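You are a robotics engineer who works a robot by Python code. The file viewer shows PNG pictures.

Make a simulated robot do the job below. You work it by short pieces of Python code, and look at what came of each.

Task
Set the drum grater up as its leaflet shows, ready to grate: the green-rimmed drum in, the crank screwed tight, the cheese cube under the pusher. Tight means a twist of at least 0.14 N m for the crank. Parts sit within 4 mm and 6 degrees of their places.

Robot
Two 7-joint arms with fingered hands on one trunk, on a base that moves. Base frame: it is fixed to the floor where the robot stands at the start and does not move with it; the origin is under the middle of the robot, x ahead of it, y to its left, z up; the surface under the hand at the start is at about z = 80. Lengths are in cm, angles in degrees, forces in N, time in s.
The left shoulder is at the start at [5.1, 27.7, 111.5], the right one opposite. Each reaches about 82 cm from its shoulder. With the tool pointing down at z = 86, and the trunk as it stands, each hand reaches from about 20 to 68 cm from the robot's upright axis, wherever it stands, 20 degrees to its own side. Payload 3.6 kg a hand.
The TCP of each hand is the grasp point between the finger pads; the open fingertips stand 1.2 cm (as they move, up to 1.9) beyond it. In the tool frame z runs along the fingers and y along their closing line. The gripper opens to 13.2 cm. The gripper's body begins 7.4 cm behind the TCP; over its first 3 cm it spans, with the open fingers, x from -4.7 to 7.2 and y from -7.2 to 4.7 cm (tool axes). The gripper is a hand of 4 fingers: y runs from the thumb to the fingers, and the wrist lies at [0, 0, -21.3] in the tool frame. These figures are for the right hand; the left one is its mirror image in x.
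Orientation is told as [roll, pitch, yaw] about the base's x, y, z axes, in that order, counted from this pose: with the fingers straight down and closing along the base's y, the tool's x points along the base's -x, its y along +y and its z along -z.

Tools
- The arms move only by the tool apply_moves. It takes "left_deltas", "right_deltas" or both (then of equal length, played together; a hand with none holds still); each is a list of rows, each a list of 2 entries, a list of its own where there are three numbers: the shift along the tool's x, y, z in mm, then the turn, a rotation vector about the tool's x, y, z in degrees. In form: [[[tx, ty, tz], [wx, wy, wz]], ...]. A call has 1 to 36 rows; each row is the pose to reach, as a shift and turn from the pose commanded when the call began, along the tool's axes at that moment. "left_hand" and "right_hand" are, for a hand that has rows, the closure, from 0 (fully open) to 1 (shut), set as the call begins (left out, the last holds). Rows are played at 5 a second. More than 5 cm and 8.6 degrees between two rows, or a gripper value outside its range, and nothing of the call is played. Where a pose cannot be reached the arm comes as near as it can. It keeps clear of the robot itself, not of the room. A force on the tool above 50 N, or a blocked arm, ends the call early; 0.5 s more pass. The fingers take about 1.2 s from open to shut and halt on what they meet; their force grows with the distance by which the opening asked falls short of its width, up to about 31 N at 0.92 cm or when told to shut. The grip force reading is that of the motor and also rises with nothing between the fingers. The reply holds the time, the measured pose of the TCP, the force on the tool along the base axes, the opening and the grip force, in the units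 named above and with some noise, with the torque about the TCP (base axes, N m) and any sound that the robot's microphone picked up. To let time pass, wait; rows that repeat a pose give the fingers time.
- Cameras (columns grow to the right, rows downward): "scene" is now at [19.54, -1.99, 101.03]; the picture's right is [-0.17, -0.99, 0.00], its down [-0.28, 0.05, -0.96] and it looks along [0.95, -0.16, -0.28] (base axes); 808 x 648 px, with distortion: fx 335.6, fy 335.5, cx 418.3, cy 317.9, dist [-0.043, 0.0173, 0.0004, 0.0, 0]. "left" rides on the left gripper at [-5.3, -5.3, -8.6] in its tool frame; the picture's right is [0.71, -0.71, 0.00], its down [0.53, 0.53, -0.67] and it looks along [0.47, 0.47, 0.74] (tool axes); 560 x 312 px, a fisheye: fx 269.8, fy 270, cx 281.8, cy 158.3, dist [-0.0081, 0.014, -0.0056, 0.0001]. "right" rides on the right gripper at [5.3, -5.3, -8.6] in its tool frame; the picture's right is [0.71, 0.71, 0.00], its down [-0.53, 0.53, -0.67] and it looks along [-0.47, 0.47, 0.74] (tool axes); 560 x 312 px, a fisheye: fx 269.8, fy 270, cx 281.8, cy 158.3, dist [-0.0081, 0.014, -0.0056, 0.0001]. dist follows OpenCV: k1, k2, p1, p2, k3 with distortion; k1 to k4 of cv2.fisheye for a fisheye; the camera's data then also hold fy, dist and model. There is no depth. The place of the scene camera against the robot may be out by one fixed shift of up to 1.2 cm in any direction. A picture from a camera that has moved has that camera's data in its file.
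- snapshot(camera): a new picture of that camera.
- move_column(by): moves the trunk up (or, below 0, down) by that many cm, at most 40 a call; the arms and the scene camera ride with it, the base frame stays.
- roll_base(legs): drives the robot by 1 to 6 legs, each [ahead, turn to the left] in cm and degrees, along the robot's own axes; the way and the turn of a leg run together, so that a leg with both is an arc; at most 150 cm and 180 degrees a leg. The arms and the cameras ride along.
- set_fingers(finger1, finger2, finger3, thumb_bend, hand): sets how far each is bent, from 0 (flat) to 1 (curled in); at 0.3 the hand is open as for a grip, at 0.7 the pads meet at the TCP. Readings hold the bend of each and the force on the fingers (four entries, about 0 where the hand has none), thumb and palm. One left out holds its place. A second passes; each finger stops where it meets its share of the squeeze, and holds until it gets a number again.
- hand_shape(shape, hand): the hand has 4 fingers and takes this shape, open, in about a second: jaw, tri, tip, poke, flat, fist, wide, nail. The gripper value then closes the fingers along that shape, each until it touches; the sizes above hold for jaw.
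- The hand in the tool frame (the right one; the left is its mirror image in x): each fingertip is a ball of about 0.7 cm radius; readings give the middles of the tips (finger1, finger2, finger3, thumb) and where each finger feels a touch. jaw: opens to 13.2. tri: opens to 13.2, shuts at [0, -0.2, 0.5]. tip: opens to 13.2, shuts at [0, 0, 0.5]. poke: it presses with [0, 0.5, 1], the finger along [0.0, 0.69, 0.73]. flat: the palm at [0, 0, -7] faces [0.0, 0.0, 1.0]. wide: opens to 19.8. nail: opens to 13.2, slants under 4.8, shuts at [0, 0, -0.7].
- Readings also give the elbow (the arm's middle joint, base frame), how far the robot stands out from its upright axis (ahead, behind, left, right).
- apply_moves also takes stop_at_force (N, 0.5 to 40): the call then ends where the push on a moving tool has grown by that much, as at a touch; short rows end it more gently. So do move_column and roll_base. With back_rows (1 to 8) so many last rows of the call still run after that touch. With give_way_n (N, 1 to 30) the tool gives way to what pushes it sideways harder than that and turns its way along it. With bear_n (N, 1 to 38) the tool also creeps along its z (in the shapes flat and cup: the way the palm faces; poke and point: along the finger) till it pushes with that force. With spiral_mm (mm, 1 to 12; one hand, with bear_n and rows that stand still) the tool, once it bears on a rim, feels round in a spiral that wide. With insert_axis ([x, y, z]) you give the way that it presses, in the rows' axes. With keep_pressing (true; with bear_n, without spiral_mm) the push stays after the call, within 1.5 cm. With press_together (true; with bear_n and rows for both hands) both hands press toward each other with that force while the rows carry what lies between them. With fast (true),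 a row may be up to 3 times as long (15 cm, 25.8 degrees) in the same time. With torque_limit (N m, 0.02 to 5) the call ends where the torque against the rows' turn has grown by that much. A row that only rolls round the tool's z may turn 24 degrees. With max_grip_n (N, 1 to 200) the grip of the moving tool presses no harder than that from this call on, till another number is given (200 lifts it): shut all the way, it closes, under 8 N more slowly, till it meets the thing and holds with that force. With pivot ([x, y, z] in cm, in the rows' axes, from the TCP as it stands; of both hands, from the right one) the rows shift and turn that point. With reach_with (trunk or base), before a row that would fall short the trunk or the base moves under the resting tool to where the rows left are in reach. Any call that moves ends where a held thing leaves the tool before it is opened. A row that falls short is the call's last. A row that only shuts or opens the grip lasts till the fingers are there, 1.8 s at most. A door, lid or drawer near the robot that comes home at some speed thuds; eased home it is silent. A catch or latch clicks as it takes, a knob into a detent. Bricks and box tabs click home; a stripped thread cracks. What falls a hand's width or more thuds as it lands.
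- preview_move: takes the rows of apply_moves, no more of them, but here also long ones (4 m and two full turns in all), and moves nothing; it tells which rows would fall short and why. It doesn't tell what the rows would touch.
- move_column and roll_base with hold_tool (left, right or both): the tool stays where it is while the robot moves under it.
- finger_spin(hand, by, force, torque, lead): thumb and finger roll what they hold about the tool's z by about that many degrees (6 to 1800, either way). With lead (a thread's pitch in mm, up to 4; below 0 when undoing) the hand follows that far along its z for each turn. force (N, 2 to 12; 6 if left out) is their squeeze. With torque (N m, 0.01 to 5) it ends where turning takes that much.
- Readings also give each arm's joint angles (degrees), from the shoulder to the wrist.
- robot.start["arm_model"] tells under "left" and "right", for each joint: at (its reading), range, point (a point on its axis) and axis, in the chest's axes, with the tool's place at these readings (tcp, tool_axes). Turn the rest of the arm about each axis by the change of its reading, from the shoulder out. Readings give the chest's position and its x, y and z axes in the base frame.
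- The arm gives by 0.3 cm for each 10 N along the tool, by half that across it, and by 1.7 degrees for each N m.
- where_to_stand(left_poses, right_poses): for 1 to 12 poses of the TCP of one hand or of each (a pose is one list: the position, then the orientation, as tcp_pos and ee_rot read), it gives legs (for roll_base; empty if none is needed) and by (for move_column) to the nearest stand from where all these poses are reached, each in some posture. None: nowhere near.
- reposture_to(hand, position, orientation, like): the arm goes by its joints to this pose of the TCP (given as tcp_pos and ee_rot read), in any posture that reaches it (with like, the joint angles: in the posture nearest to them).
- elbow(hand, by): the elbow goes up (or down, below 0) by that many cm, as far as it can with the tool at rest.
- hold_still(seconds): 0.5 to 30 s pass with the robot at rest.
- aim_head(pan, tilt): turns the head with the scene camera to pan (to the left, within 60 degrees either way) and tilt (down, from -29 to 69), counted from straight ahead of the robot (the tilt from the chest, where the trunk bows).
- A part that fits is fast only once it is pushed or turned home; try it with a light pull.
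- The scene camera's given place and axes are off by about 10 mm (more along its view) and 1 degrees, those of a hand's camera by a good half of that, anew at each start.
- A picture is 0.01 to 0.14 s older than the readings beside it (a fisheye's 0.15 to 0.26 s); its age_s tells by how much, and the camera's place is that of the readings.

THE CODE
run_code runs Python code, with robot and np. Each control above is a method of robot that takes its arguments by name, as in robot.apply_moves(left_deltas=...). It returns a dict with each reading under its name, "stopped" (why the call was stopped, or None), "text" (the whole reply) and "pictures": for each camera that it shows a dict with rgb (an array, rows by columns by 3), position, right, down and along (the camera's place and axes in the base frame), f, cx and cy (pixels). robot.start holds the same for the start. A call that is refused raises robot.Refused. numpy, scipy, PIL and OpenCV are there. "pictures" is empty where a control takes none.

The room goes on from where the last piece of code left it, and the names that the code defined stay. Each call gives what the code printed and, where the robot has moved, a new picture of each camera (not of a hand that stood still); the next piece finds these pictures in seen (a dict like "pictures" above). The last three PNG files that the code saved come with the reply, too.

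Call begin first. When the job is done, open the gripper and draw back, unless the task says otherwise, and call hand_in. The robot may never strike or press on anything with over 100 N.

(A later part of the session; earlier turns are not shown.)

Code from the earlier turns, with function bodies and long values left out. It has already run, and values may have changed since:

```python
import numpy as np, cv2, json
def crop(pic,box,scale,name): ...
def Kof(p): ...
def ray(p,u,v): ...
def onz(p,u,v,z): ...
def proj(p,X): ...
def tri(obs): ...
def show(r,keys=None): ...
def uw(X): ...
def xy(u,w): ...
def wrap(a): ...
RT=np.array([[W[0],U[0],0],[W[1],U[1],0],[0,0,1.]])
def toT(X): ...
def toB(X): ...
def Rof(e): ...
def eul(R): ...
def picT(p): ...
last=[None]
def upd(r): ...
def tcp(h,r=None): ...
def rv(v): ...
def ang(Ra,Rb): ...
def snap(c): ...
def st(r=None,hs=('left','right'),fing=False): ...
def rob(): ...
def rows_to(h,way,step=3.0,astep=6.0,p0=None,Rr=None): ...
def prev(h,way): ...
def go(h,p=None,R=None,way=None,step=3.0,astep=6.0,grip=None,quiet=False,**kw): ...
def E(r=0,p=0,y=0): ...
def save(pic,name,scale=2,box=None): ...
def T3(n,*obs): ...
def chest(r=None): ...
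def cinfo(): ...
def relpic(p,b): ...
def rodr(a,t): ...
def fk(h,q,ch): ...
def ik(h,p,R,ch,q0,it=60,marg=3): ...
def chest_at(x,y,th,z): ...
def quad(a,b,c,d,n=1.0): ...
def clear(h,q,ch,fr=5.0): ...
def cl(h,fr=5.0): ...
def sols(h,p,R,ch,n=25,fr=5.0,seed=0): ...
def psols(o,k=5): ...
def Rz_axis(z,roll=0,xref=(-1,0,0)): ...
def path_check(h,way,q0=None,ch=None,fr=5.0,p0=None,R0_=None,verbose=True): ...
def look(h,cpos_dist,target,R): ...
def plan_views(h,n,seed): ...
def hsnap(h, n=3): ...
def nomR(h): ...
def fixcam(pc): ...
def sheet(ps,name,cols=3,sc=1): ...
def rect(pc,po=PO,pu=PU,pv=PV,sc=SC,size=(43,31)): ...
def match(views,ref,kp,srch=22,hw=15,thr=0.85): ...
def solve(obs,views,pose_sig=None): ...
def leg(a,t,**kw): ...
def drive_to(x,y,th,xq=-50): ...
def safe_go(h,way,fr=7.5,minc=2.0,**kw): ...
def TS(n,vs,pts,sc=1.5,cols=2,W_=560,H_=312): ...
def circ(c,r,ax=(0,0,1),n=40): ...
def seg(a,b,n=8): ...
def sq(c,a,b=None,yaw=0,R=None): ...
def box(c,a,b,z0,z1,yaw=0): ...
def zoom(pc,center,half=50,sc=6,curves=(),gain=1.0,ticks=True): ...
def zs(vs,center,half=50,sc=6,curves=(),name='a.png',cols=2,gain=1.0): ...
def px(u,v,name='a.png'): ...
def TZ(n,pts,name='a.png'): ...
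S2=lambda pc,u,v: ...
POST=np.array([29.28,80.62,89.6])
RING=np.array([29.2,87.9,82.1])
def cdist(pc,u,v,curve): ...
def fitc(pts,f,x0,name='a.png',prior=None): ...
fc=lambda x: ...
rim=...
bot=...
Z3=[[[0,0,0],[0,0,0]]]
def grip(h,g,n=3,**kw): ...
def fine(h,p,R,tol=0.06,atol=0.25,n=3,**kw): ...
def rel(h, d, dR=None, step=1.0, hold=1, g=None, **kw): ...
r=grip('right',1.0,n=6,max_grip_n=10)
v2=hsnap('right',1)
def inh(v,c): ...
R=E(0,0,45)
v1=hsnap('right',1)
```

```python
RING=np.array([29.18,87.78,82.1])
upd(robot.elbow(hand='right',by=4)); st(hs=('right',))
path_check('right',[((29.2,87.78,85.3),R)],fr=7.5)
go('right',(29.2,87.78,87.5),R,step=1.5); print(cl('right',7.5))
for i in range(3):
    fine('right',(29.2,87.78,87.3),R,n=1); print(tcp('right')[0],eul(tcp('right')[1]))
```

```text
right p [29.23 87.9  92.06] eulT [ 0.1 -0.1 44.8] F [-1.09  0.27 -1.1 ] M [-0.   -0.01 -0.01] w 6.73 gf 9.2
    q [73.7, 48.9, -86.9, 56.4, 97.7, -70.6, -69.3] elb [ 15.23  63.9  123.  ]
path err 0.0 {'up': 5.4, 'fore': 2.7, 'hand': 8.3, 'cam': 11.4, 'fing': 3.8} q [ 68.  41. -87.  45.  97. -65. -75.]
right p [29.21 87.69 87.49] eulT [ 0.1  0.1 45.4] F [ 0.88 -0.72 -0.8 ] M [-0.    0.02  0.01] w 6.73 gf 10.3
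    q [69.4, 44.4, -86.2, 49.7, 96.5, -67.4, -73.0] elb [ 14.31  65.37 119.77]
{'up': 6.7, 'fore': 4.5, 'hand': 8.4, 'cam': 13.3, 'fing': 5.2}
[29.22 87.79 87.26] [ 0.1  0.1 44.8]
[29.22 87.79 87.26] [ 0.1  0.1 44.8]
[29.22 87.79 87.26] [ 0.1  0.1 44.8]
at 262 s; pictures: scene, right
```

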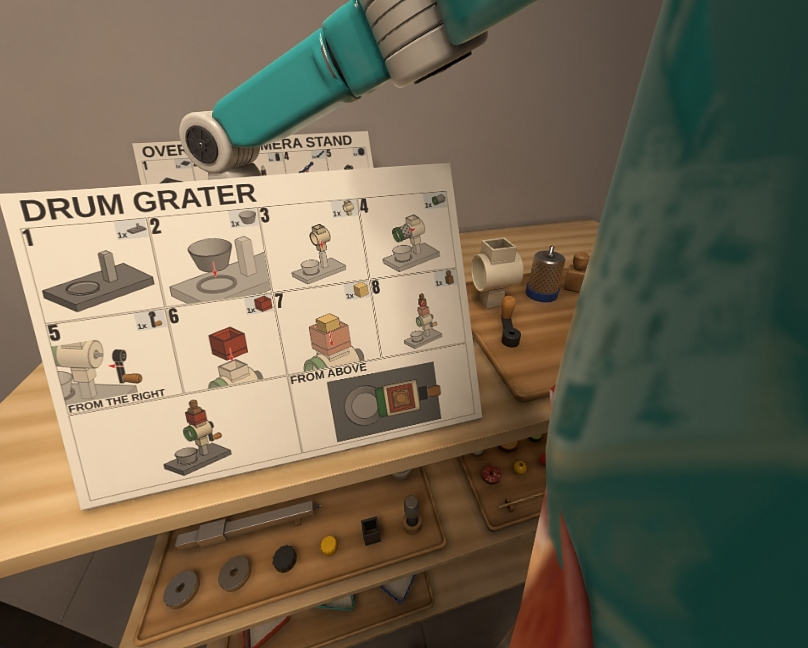

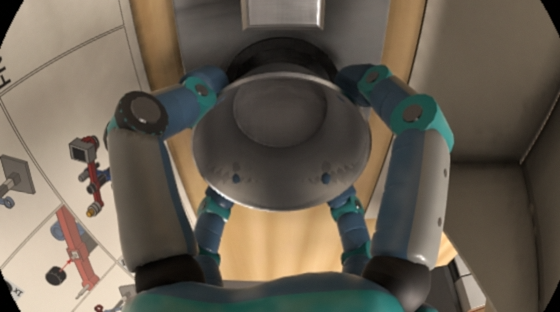

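```python
def mf(h,t=0.5):
    r=upd(robot.hold_still(seconds=t)); return RT.T@np.array(r[h+'_mean force'])
print(mf('right'))
r=rel('right',(0,0,-2.2),step=0.15,stop_at_force=3); st(hs=('right',)); print(mf('right'),tcp('right')[0],cl('right',7.5))
v1=hsnap('right',1)
zs([v1],(280,130),130,4,curves=[box(POST,2.2,2.2,82.1,89.6),[circ(RING,3.65),circ(RING,3.1)]],gain=1.4)
```

```text
[ 0.42 -0.08 -0.75]
STOPPED: stopped in row 16 (right hand): the force on the tool changed by as much as was asked; the commanded pose now lies on the row's line, as far along as the tool got
right p [29.17 87.94 85.29] eulT [ 0.3  0.1 44.9] F [0.3  0.42 0.2 ] M [ 0.02  0.05 -0.05] w 6.73 gf 9.6
    q [68.2, 41.2, -88.1, 44.9, 98.2, -65.2, -74.8] elb [ 13.8   66.27 118.48]
[-0.12  0.11 -0.08] [29.18 87.93 85.29] {'up': 5.6, 'fore': 2.9, 'hand': 8.3, 'cam': 11.5, 'fing': 3.9}
at 267 s; pictures: scene, right, a.png
```

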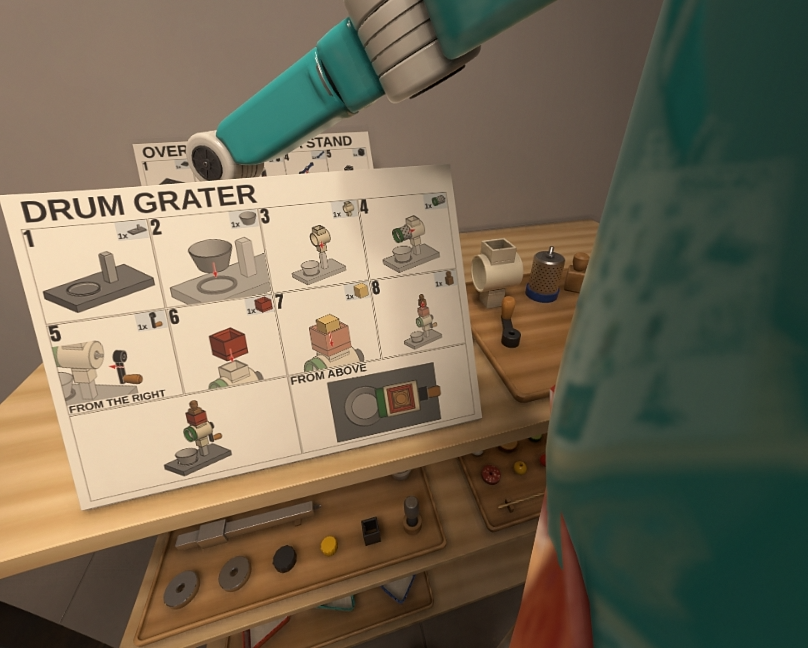

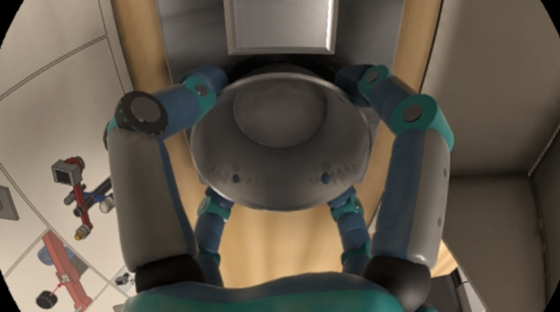

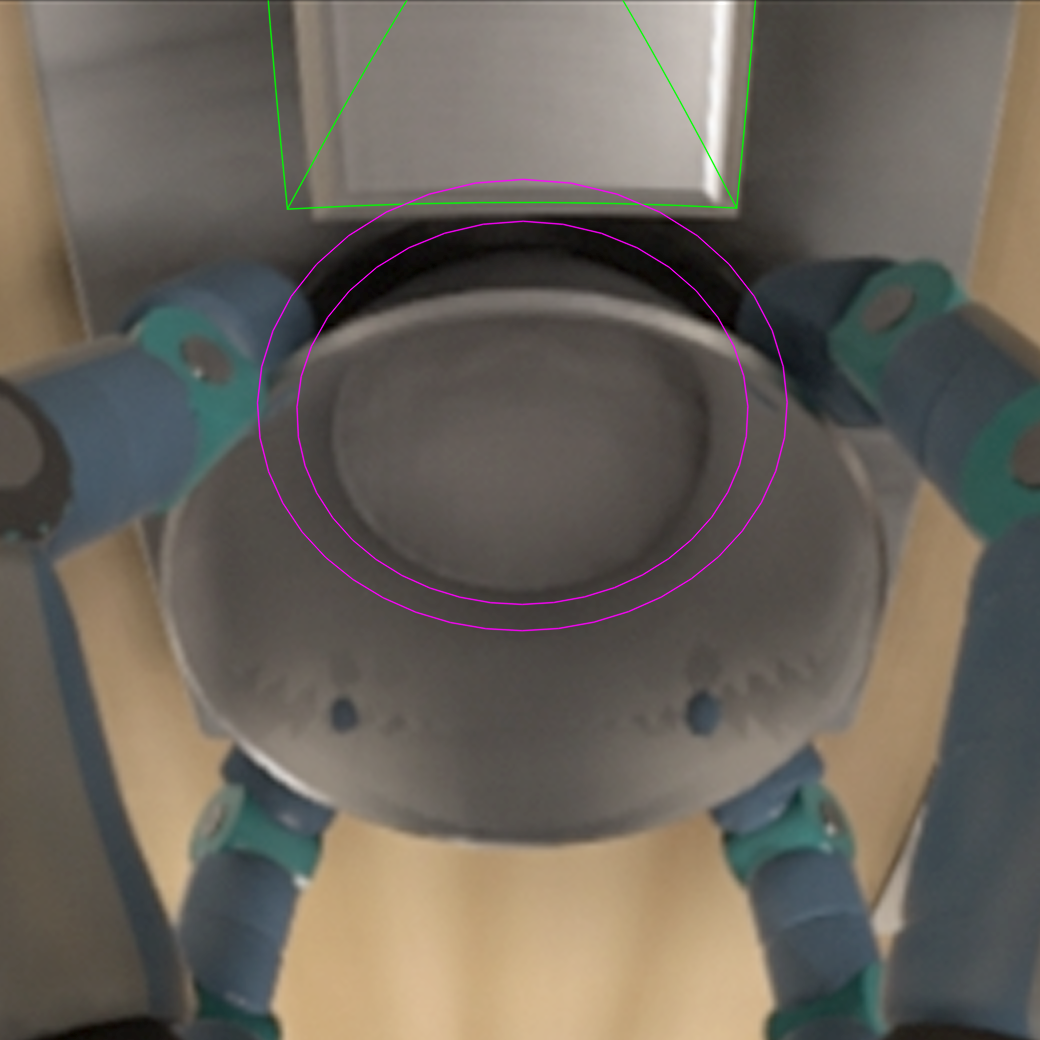

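```python
grip('right',0.2,n=5); v1=hsnap('right',1)
rel('right',(0,0,6),step=1); v2=hsnap('right',1)
safe_go('right',[((29.2,84,97),R),((29.2,76,97),R)]); v3=hsnap('right',1)
safe_go('right',[((28,77,99),E(0,18,10))]); v4=hsnap('right',1)
pv=[v1,v2,v3,v4]
zs(pv,lambda v:RING+[0,-2,3],100,3,curves=[box(POST,2.1,2.1,81.8,89.6),[circ(RING,3.65)],[circ(RING+[0,0,3.65],4.0),circ(RING+[0,0,-.05],2.64)]],gain=1.3)
```

```text
right p [29.23 75.82 97.12] eulT [ 0.1  0.  45. ] F [-0.34  0.7   1.  ] M [-0.01 -0.04  0.02] w 10.5 gf 0.0
    q [71.6, 73.1, -85.5, 82.5, 97.3, -70.4, -67.6] elb [ 16.08  51.83 127.65]
right p [27.9  77.1  98.82] eulT [ 0.1 18.  10. ] F [ 0.34 -0.7  -0.3 ] M [0.   0.01 0.02] w 10.5 gf 0.1
    q [72.8, 63.9, -83.4, 61.8, 112.3, -87.5, -46.2] elb [ 16.34  56.49 126.58]
at 276 s; pictures: scene, right, a.png
```

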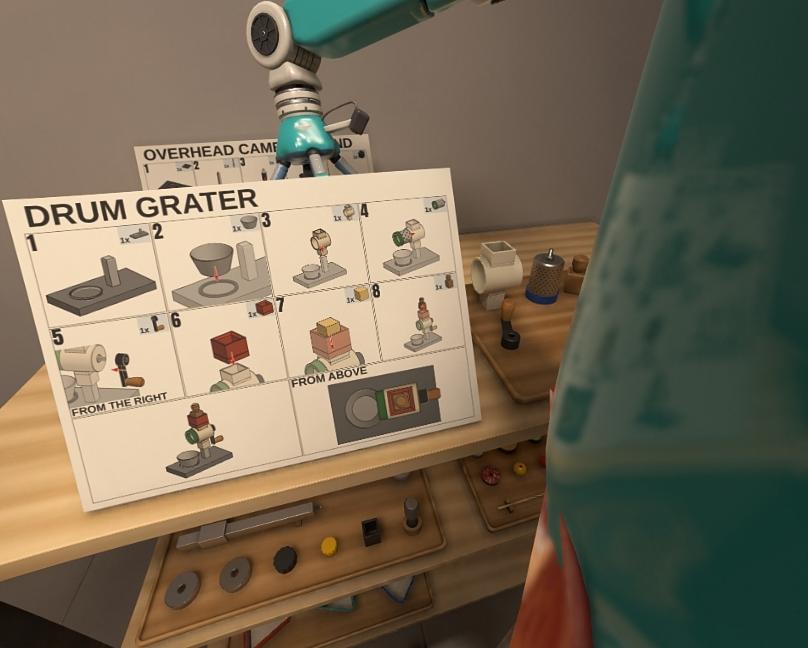

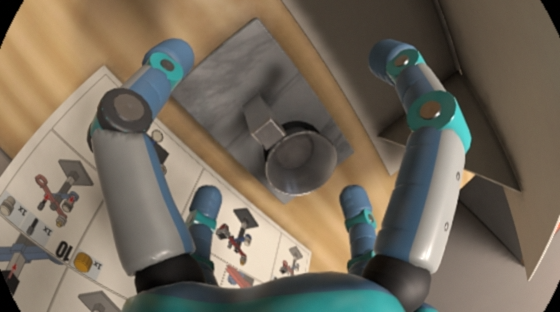

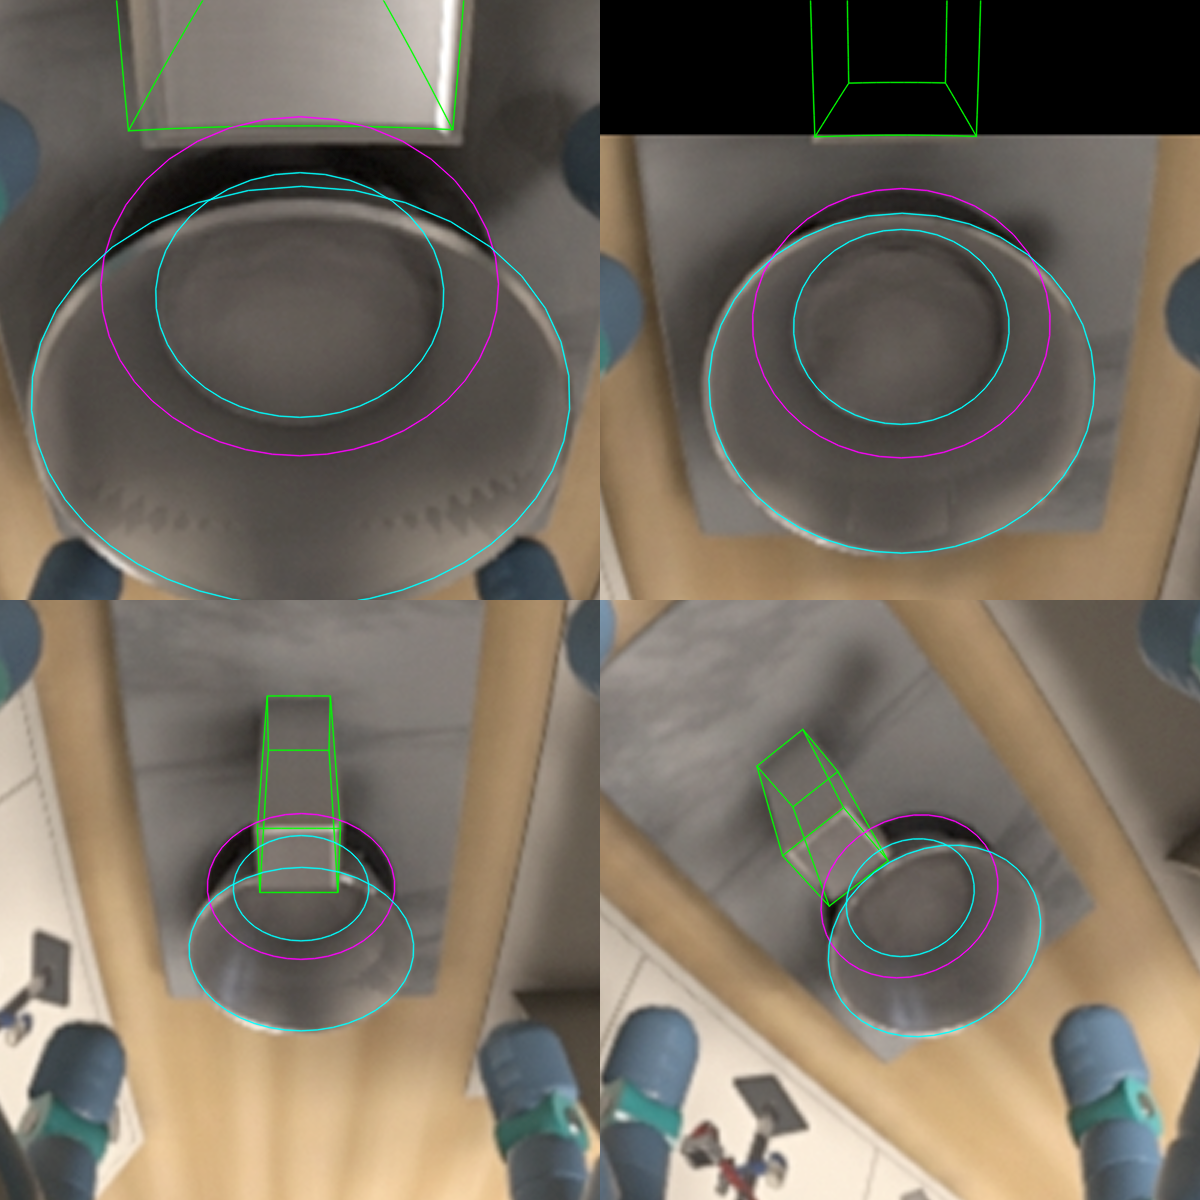

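```python
grip('right',0.0)
safe_go('right',[((29,70,104),E(0,0,10)),((26,54,106),E(0,0,0))],quiet=True)
yv=[]
tg=(24.3,49.9,88)
for R,d in [(E(0,25,0),23),(E(10,0,45),22),(E(0,-5,-45),22),(E(-10,-15,-100),22)]:
    p=look('right',d,tg,R)
    print(p)
    try:
        safe_go('right',[(tcp('right')[0]*[1,1,0]+[0,0,102],None),((p[0],p[1],102),R),(p,R)],fr=7.5,minc=2.5,quiet=True); yv.append(hsnap('right',2)); print(tcp('right')[0],cl('right',7.5))
    except RuntimeError as ex: print(p,ex)
zs(yv,tg,85,4,gain=1.2)
```

```text
[22.83 44.35 98.07]
[22.74 44.33 97.99] {'up': 27.5, 'fore': 20.7, 'hand': 15.6, 'cam': 21.0, 'fing': 12.8}
[25.17 41.79 94.76]
[25.15 41.74 94.83] {'up': 28.8, 'fore': 21.9, 'hand': 18.7, 'cam': 19.9, 'fing': 12.1}
[16.63 50.4  95.29]
[16.83 50.34 95.22] {'up': 29.7, 'fore': 9.0, 'hand': 5.7, 'cam': 9.2, 'fing': 4.7}
[21.95 57.58 94.91]
[21.95 57.58 94.91] unsafe 0.00 {'up': 22.9, 'fore': 8.4, 'hand': 3.3, 'cam': 0.0, 'fing': 0.0}
at 293 s; pictures: scene, right, a.png
```

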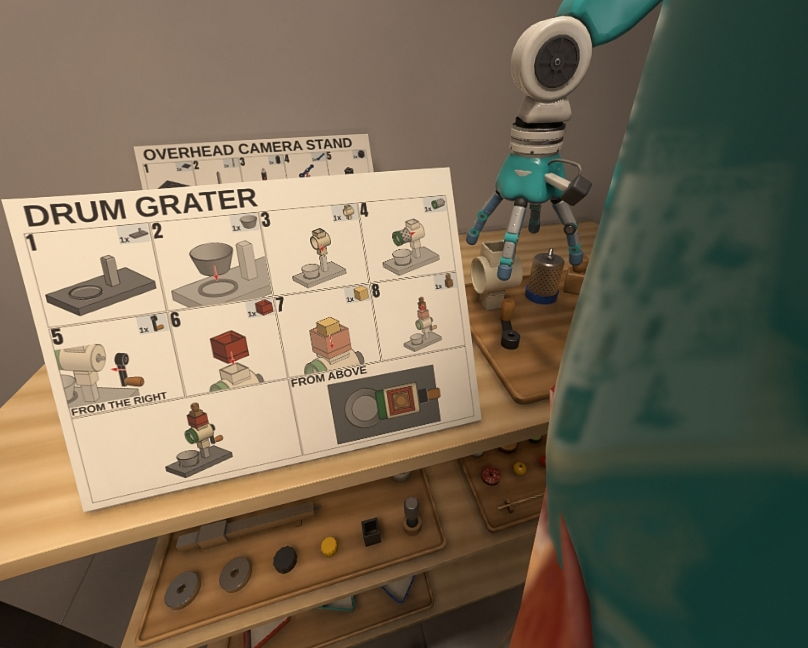

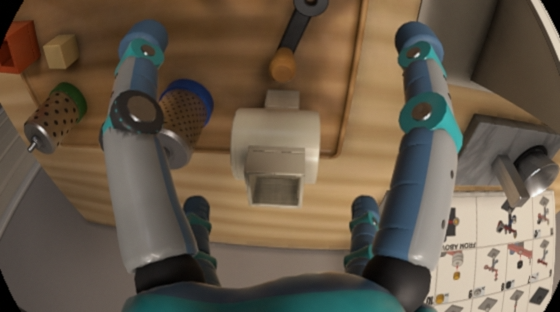

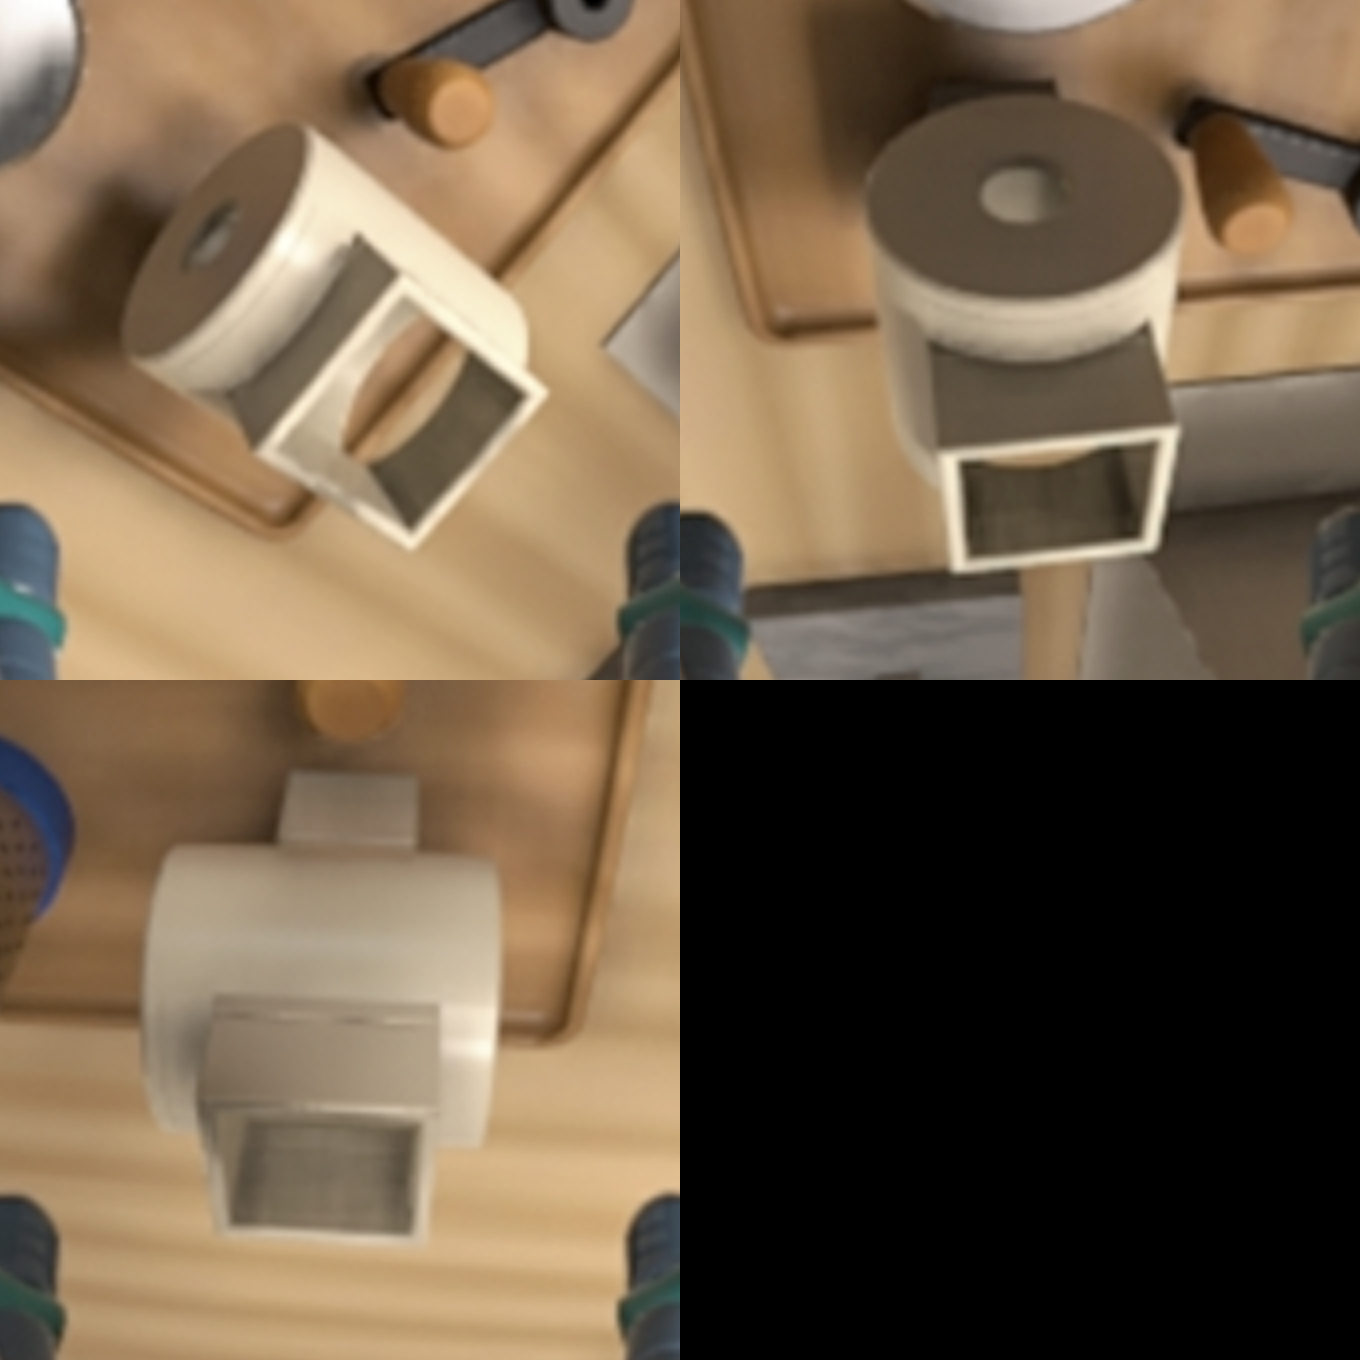

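```python
k1=TZ('chute -x-y',[(402,274),(1180,424),(203,1106)])
k2=TZ('chute +x-y',[(255,454),(938,447),(219,1238)])
k3=TZ('chute +x+y',[(411,550),(952,573),(426,1245)])
k4=TZ('chute -x+y',[(551,392),(1158,550),(438,1112)])
cc=np.mean([k1,k2,k3,k4],0); print(cc,[np.linalg.norm(a-b) for a,b in((k1,k2),(k2,k3),(k3,k4),(k4,k1))])
d=(k2-k1)+(k3-k4); e_=(k4-k1)+(k3-k2); print('yaw',np.degrees(np.arctan2(d[1],d[0])),np.degrees(np.arctan2(-e_[0],e_[1])))
TZ('foot -x-y',[(1055,82),(290,771)])
TZ('hole',[(214,238),(1025,187)])
fe=lambda x:circ(x[:3],x[3],(-np.sin(np.radians(x[4])),np.cos(np.radians(x[4])),0),120)
e1=fitc([(292,124),(310,150),(123,330),(140,357),(200,182),(250,280),(867,200),(1025,93),(1183,200),(1025,299),(910,270),(1140,270)],fe,[24.3,47,86.8,2.9,-2],prior=[1,1,1,1,1])
e2=fitc([(975,190),(1025,151),(1075,187),(1025,223),(236,203),(186,270),(205,222),(227,247)],fe,[24.3,47,86.8,.8,-2],prior=[1,1,1,1,1])
for u,v in [(290,771),(417,777)]: print(onz(*px(u,v),80.6))
```

```text
chute -x-y [22.14 47.72 92.25] [0.03, 0.12, 0.13]
chute +x-y [26.33 47.73 92.23] [0.04, 0.09, 0.06]
chute +x+y [26.26 51.9  92.27] [0.03, 0.04, 0.04]
chute -x+y [22.04 51.82 92.34] [0.05, 0.03, 0.03]
[24.19 49.79 92.27] [np.float64(4.188366399524177), np.float64(4.167041725842699), np.float64(4.226507441549698), np.float64(4.094461470366078)]
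yaw 0.6113321542377137 1.1817401771038283
foot -x-y [22.62 48.2  81.02] [0.03, 0.03]
hole [24.22 46.37 87.15] [0.05, 0.05]
fit [24.21 46.34 87.13  3.08 -1.28] rms px 0.6
fit [24.17 46.44 87.01  1.01 -2.11] rms px 0.57
[22.85 48.13 80.6 ]
[22.87 51.36 80.6 ]
at 293 s; pictures: none, as the robot has not moved
```

```python
def body_model(c,R=np.eye(3)):
    # c: centre of chute top ; R: body axes (y toward open end)
    L=[sq((0,0,0),4.15),sq((0,0,0),3.55),circ((0,-3.45,-5.17),3.05,(0,1,0)),circ((0,-3.45,-5.17),1.0,(0,1,0)),circ((0,3.1,-5.17),3.05,(0,1,0)),sq((0,0,-11.3),3.2)]
    return [np.array(c)+l@R.T for l in L]
BC=np.array([24.19,49.79,92.27]); BR=rv([0,0,0.8])
R=E(0,0,0.8)
safe_go('right',[((17,50,100),None),((24.19,49.79,100),R)],quiet=True)
grip('right',0.45)
fine('right',(24.19,49.79,96),R); v1=hsnap('right',1)
go('right',(24.19,49.79,91.9),R,step=0.8,stop_at_force=4,quiet=True); fine('right',(24.19,49.79,91.85),R); st(hs=('right',),fing=True); v2=hsnap('right',1)
zs([v1,v2],(280,130),110,3,curves=[body_model(BC,BR)])
```

```text
right p [24.24 49.73 91.77] eulT [-0.4  0.2  0.6] F [-0.14  0.17  0.9 ] M [ 0.01 -0.03 -0.01] w 7.23 gf 0.1
    q [46.6, 106.2, -88.2, 103.5, 99.9, -46.5, -42.0] elb [  7.99  35.85 132.98]
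    bend [0.48, 0.48, 0.48, 0.48] ff [0.0, 0.0, 0.0, 0.0, 0.0, 0.0] tips [[4.29, 0.0, 0.52], [0.01, 4.14, 0.43], [-4.31, -0.02, 0.49], [-0.02, -4.23, 0.55]]
at 305 s; pictures: scene, right, a.png
```

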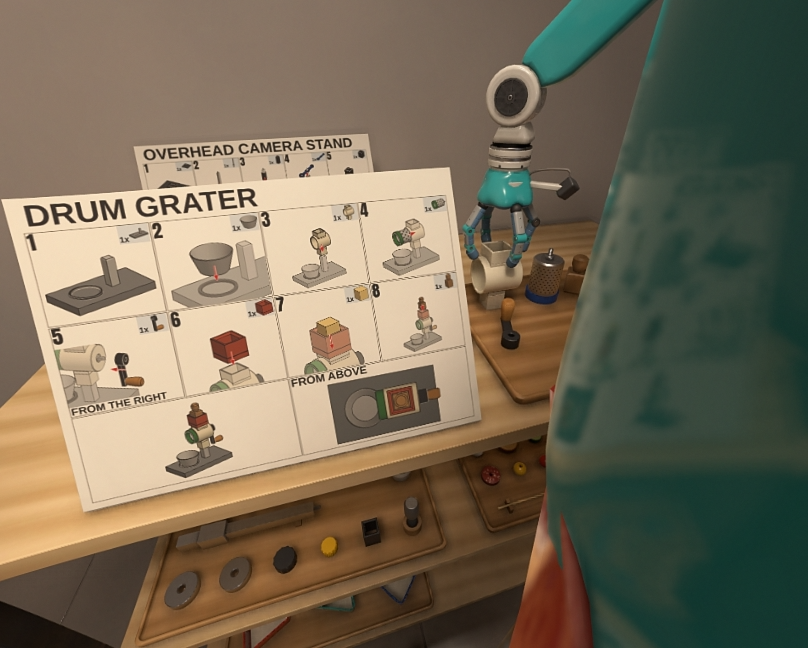

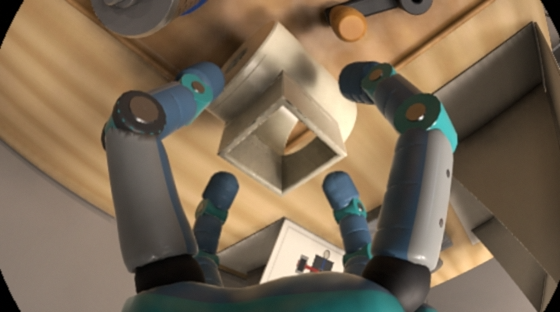

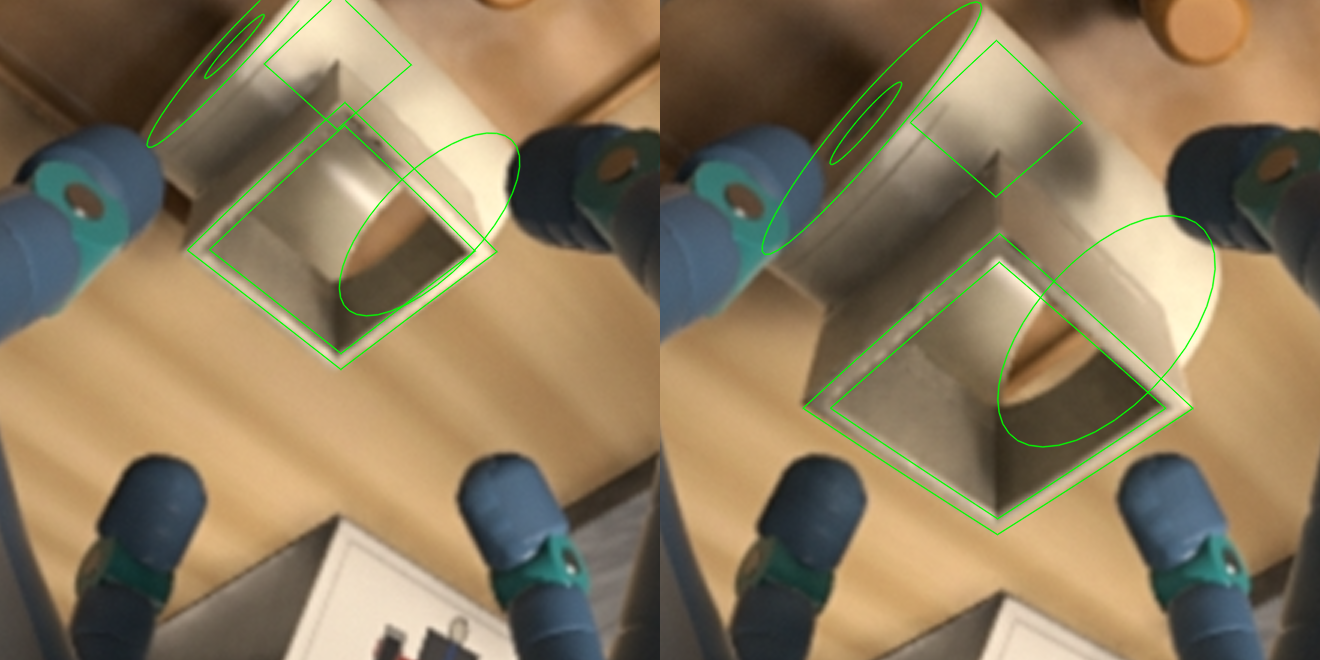

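```python
v0=v2
r=grip('right',1.0,n=6,max_grip_n=16); st(hs=('right',),fing=True); print(mf('right'))
v1=hsnap('right',1)
rel('right',(0,0,3),step=0.7); st(hs=('right',),fing=True); print(mf('right'))
v2=hsnap('right',1)
def tool_of(v,c,R): return v['tR'].T@(np.array(c)-v['tp']),v['tR'].T@R
def world_of(v,ct,Rt): return v['tp']+v['tR']@ct,v['tR']@Rt
Bt=tool_of(v0,BC,BR)
zs([v1,v2],(280,110),100,3.4,curves=lambda v:[body_model(*world_of(v,*Bt))])
```

```text
right p [24.11 49.65 91.69] eulT [-0.4  0.2  0.6] F [ 0.3  -0.79 -0.4 ] M [ 0.04 -0.04  0.  ] w 3.79 gf 15.6
    q [46.6, 106.1, -88.3, 103.5, 99.8, -46.4, -41.9] elb [  8.28  35.88 132.91]
    bend [0.6, 0.59, 0.59, 0.59] ff [13.5, 14.5, 13.8, 0.0, 14.0, 0.0] tips [[2.45, 0.0, 0.56], [0.07, 2.48, 0.47], [-2.54, 0.04, 0.51], [-0.02, -2.45, 0.48]]
    right_touch [[2.1, 0.03, 0.49], [0.02, 2.19, 0.53], [-2.25, 0.07, 0.51], [-0.07, -1.99, 0.57]]
[-0.01 -0.42  0.02]
right p [24.16 49.68 94.83] eulT [-0.4  0.2  0.6] F [-0.12 -0.27 -1.  ] M [0.02 0.   0.02] w 3.79 gf 15.9
    q [48.2, 109.9, -86.1, 105.8, 101.6, -50.3, -42.9] elb [  6.97  34.84 134.6 ]
    bend [0.6, 0.59, 0.59, 0.59] ff [13.6, 14.4, 13.8, 0.0, 14.0, 0.1] tips [[2.45, 0.0, 0.56], [0.07, 2.48, 0.47], [-2.54, 0.04, 0.51], [-0.02, -2.45, 0.48]]
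    right_touch [[2.1, 0.02, 0.42], [-0.03, 2.14, 0.54], [-2.16, 0.04, 0.49], [0.02, -1.91, 0.52]]
[-0.34  0.1  -2.24]
at 311 s; pictures: scene, right, a.png
```

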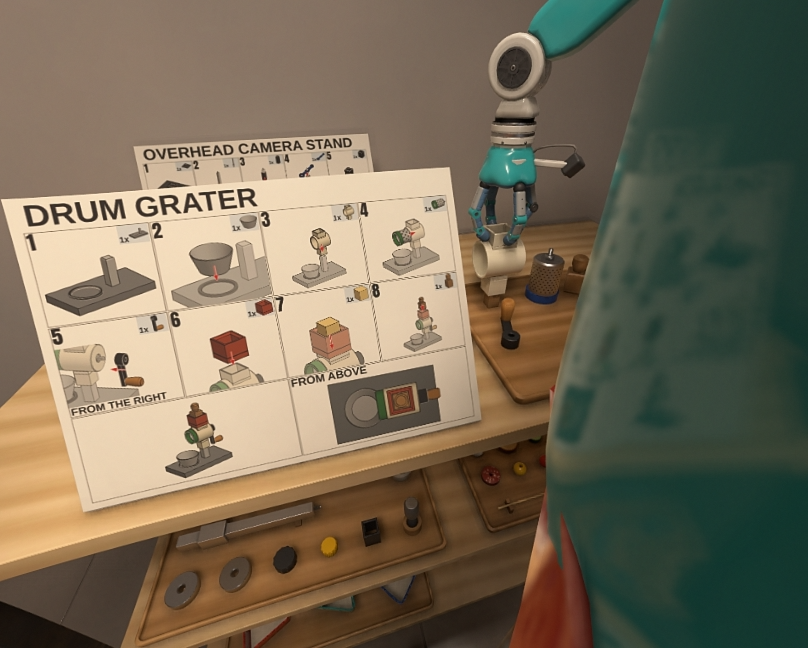

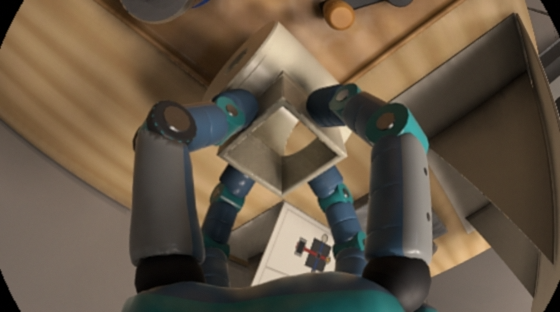

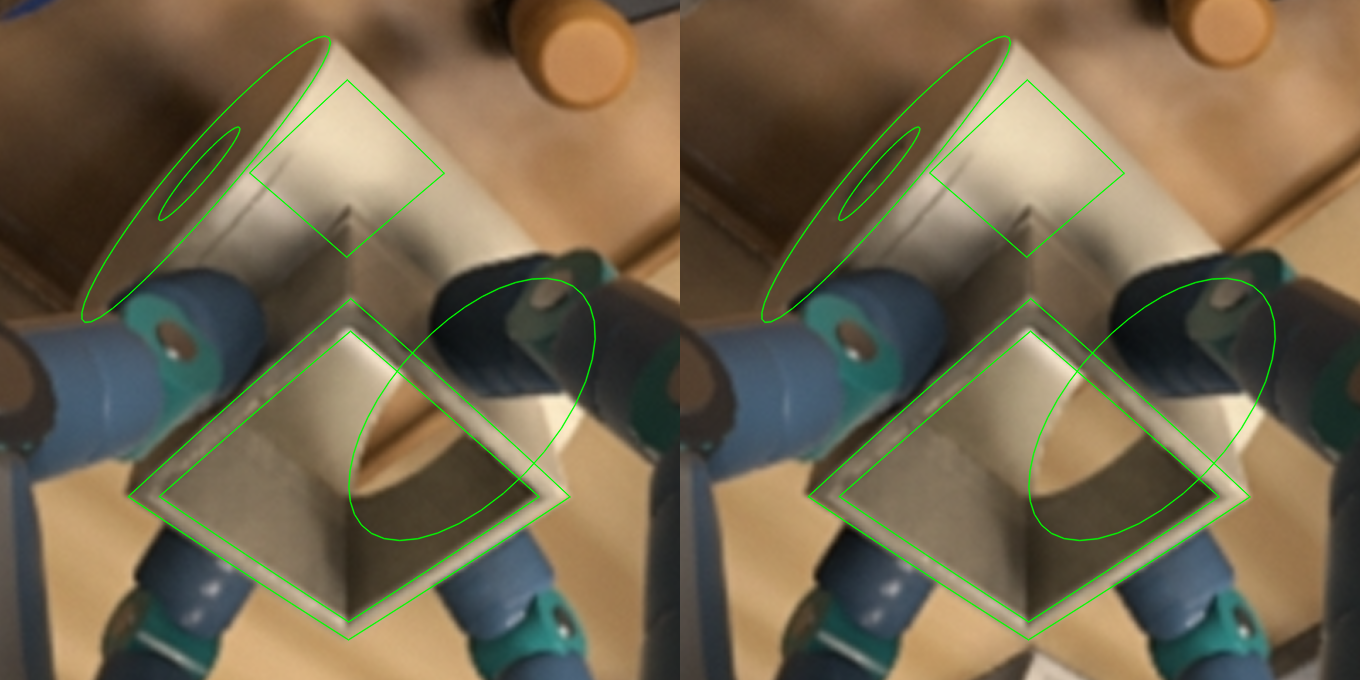

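```python
POST=np.array([29.25,80.67,89.6]); YAW=0.7
def tool_for(ct,Rt,c,R):
    Rtool=R@Rt.T; return np.array(c)-Rtool@ct,Rtool
RB=rv([0,0,YAW])
pA,Rp=tool_for(*Bt,(POST[0],POST[1],103.0),RB); print(pA,eul(Rp))
safe_go('right',[((24.5,50,103),Rp),((29.2,58,103),Rp),((29.2,74,103.5),Rp)],step=2.5)
v1=hsnap('right',1)
safe_go('right',[(pA,Rp)],step=1.5); fine('right',pA,Rp); v2=hsnap('right',1); st(hs=('right',)); print(cl('right',7.5))
zs([v1,v2],(280,110),110,3,curves=lambda v:[body_model(*world_of(v,*Bt)),box(POST,2.1,2.1,81.8,89.6,YAW),[circ(RING+[0,0,3.65],4.0)]])
```

```text
[ 29.3   80.61 102.5 ] [-0.4  0.2  0.5]
right p [ 29.16  73.98 103.51] eulT [-0.4  0.3  0.6] F [-0.51 -0.65 -1.8 ] M [0.01 0.01 0.01] w 3.81 gf 15.8
    q [73.3, 79.4, -78.5, 87.1, 98.3, -79.6, -23.6] elb [ 15.26  49.09 130.21]
right p [ 29.16  80.74 102.64] eulT [-0.4  0.2  0.6] F [-0.23 -0.99 -2.  ] M [-0.02  0.04  0.02] w 3.82 gf 15.9
    q [75.6, 67.7, -78.2, 77.1, 96.5, -81.3, -21.7] elb [ 16.66  55.09 128.36]
right p [ 29.24  80.51 102.59] eulT [-0.4  0.2  0.6] F [-0.25  0.66 -2.  ] M [ 0.01 -0.03  0.04] w 3.82 gf 16.0
    q [75.4, 68.0, -78.1, 77.2, 96.5, -81.2, -21.9] elb [ 16.82  55.25 128.46]
{'up': 16.2, 'fore': 15.7, 'hand': 9.4, 'cam': 6.6, 'fing': 4.7}
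at 320 s; pictures: scene, right, a.png
```

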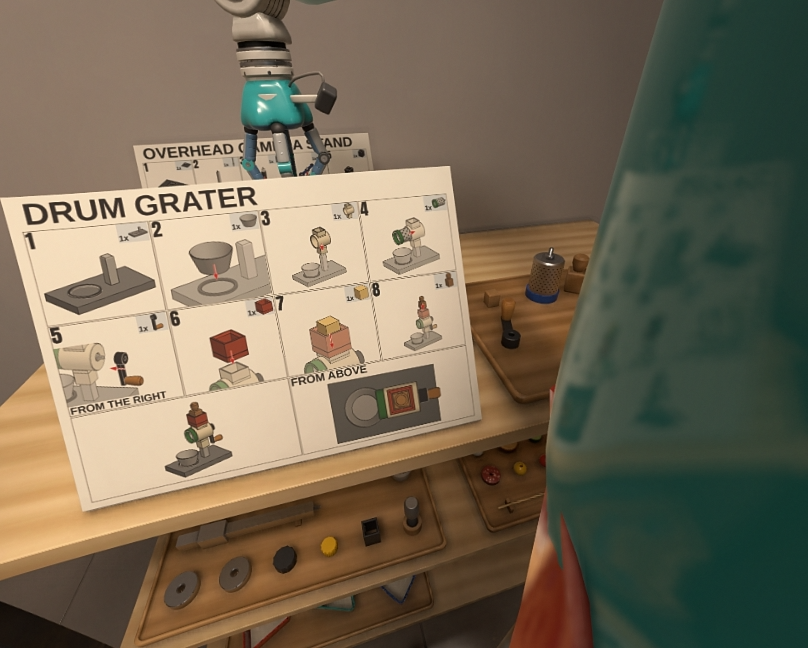

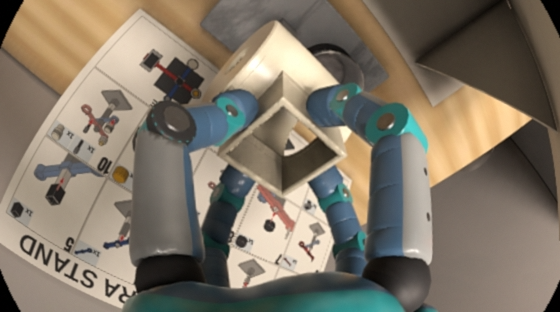

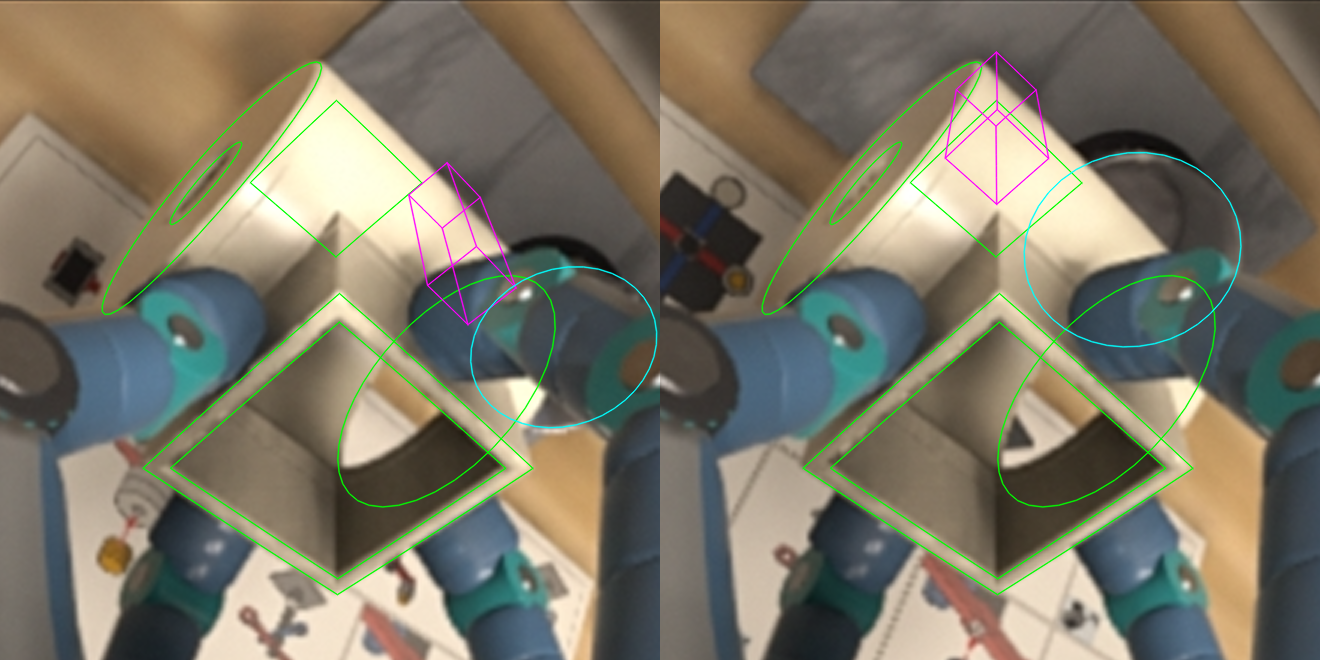

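```python
pB=pA*[1,1,0]+[0,0,101.0]
fine('right',pB,Rp,n=4); print(tcp('right')[0],mf('right'))
r=rel('right',(0,0,-4.0),step=0.15,stop_at_force=3); st(hs=('right',)); print(mf('right'),tcp('right')[0])
v1=hsnap('right',1)
zs([v1],(280,110),110,4,curves=lambda v:[body_model(*world_of(v,*Bt)),box(POST,2.1,2.1,81.8,89.6,YAW),[circ(RING+[0,0,3.65],4.0)]])
```

```text
[ 29.43  80.73 100.99] [-0.07  0.23 -1.68]
STOPPED: stopped in row 26 (right hand): the force on the tool changed by as much as was asked; the commanded pose now lies on the row's line, as far along as the tool got
right p [29.42 80.68 97.57] eulT [-0.3  0.5  0.3] F [-1.76  0.24 -0.6 ] M [0.03 0.05 0.03] w 3.81 gf 15.5
    q [70.7, 64.5, -79.2, 74.1, 94.5, -76.0, -22.3] elb [ 16.56  55.93 126.37]
[-0.59  0.29 -0.56] [29.42 80.68 97.57]
at 331 s; pictures: scene, right, a.png
```

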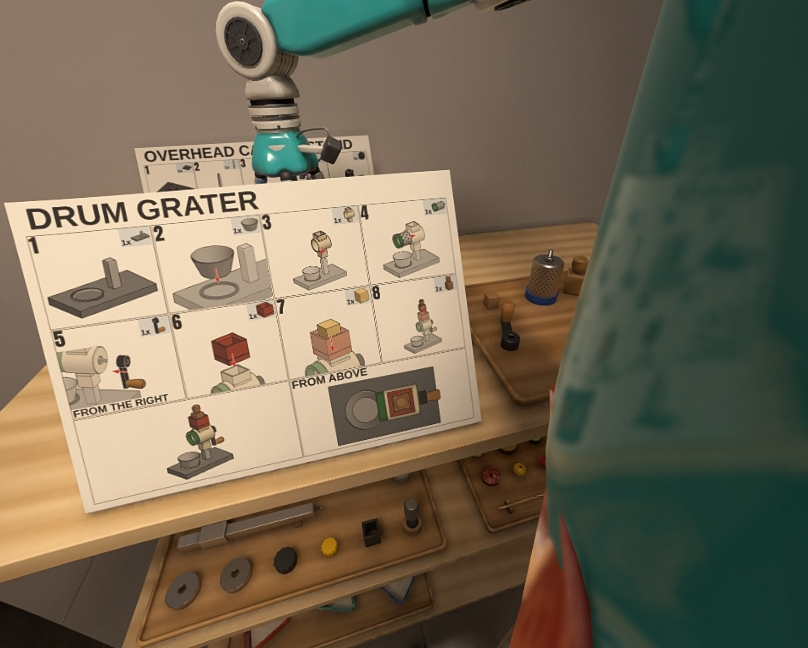

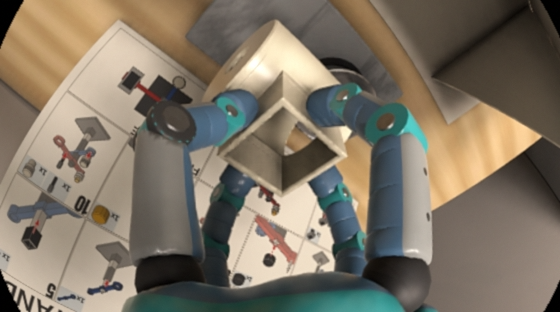

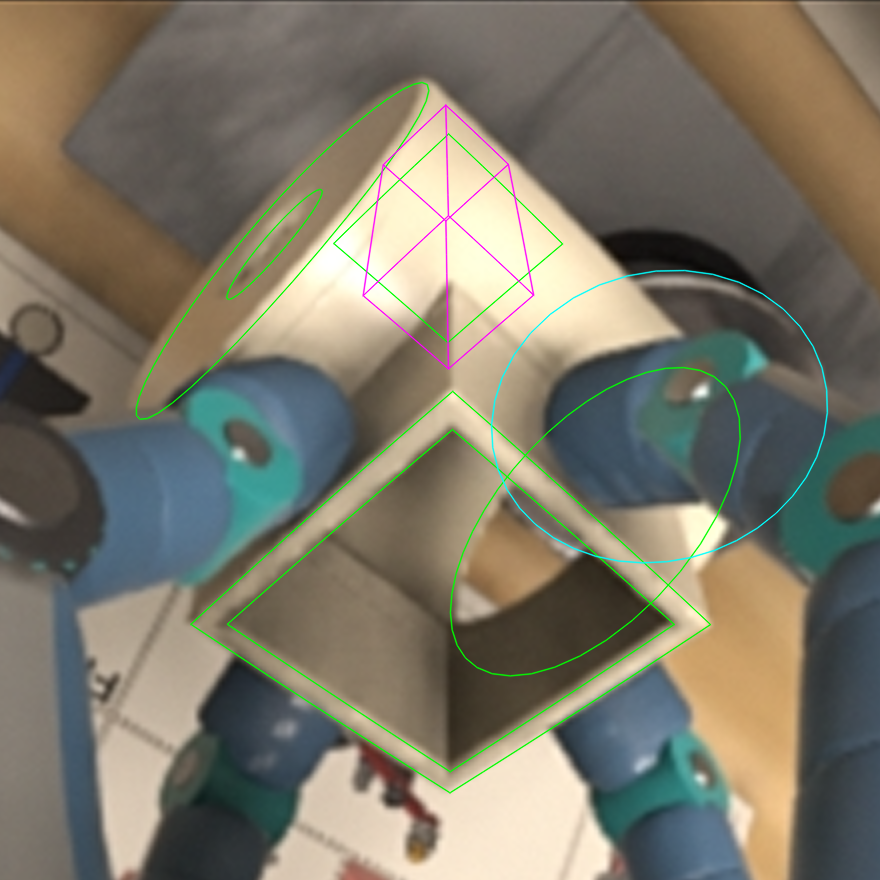

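```python
def brief(r):
    base={'time','stopped','text','pictures','trunk travel left (down, up)','robot x, y, heading','stands out','chest position','chest axes','head pan, tilt'}
    for k,v in r.items():
        if k in base or k.startswith('left_') or k.startswith('right_') or 'joints allow' in k: continue
        print('  *',k,v)
    ls=[l for l in r['text'].split('\n') if not l.startswith(('left','right','time','trunk travel','robot x','stands','chest','head pan'))]
    if ls: print('  text:',ls)
r=upd(robot.apply_moves(right_deltas=Z3*8,bear_n=10)); st(hs=('right',),fing=True); brief(r)
print(mf('right'),tcp('right')[0])
```

```text
right p [29.42 80.75 97.42] eulT [-0.2  0.3  0.1] F [-1.25 -1.08  8.2 ] M [-0.02  0.03  0.  ] w 3.82 gf 16.0
    q [70.5, 64.5, -79.1, 74.2, 94.3, -75.8, -22.2] elb [ 16.34  55.79 125.95]
    bend [0.6, 0.59, 0.59, 0.59] ff [15.2, 16.8, 15.1, 0.0, 16.9, 0.0] tips [[2.49, -0.05, 0.37], [0.07, 2.48, 0.47], [-2.54, 0.01, 0.42], [-0.02, -2.45, 0.48]]
    right_touch [[2.15, 0.04, 0.38], [-0.04, 2.17, 0.46], [-2.21, -0.03, 0.32], [0.02, -1.97, 0.52]]
[-1.44 -1.    8.19] [29.42 80.75 97.42]
at 333 s; pictures: scene
```

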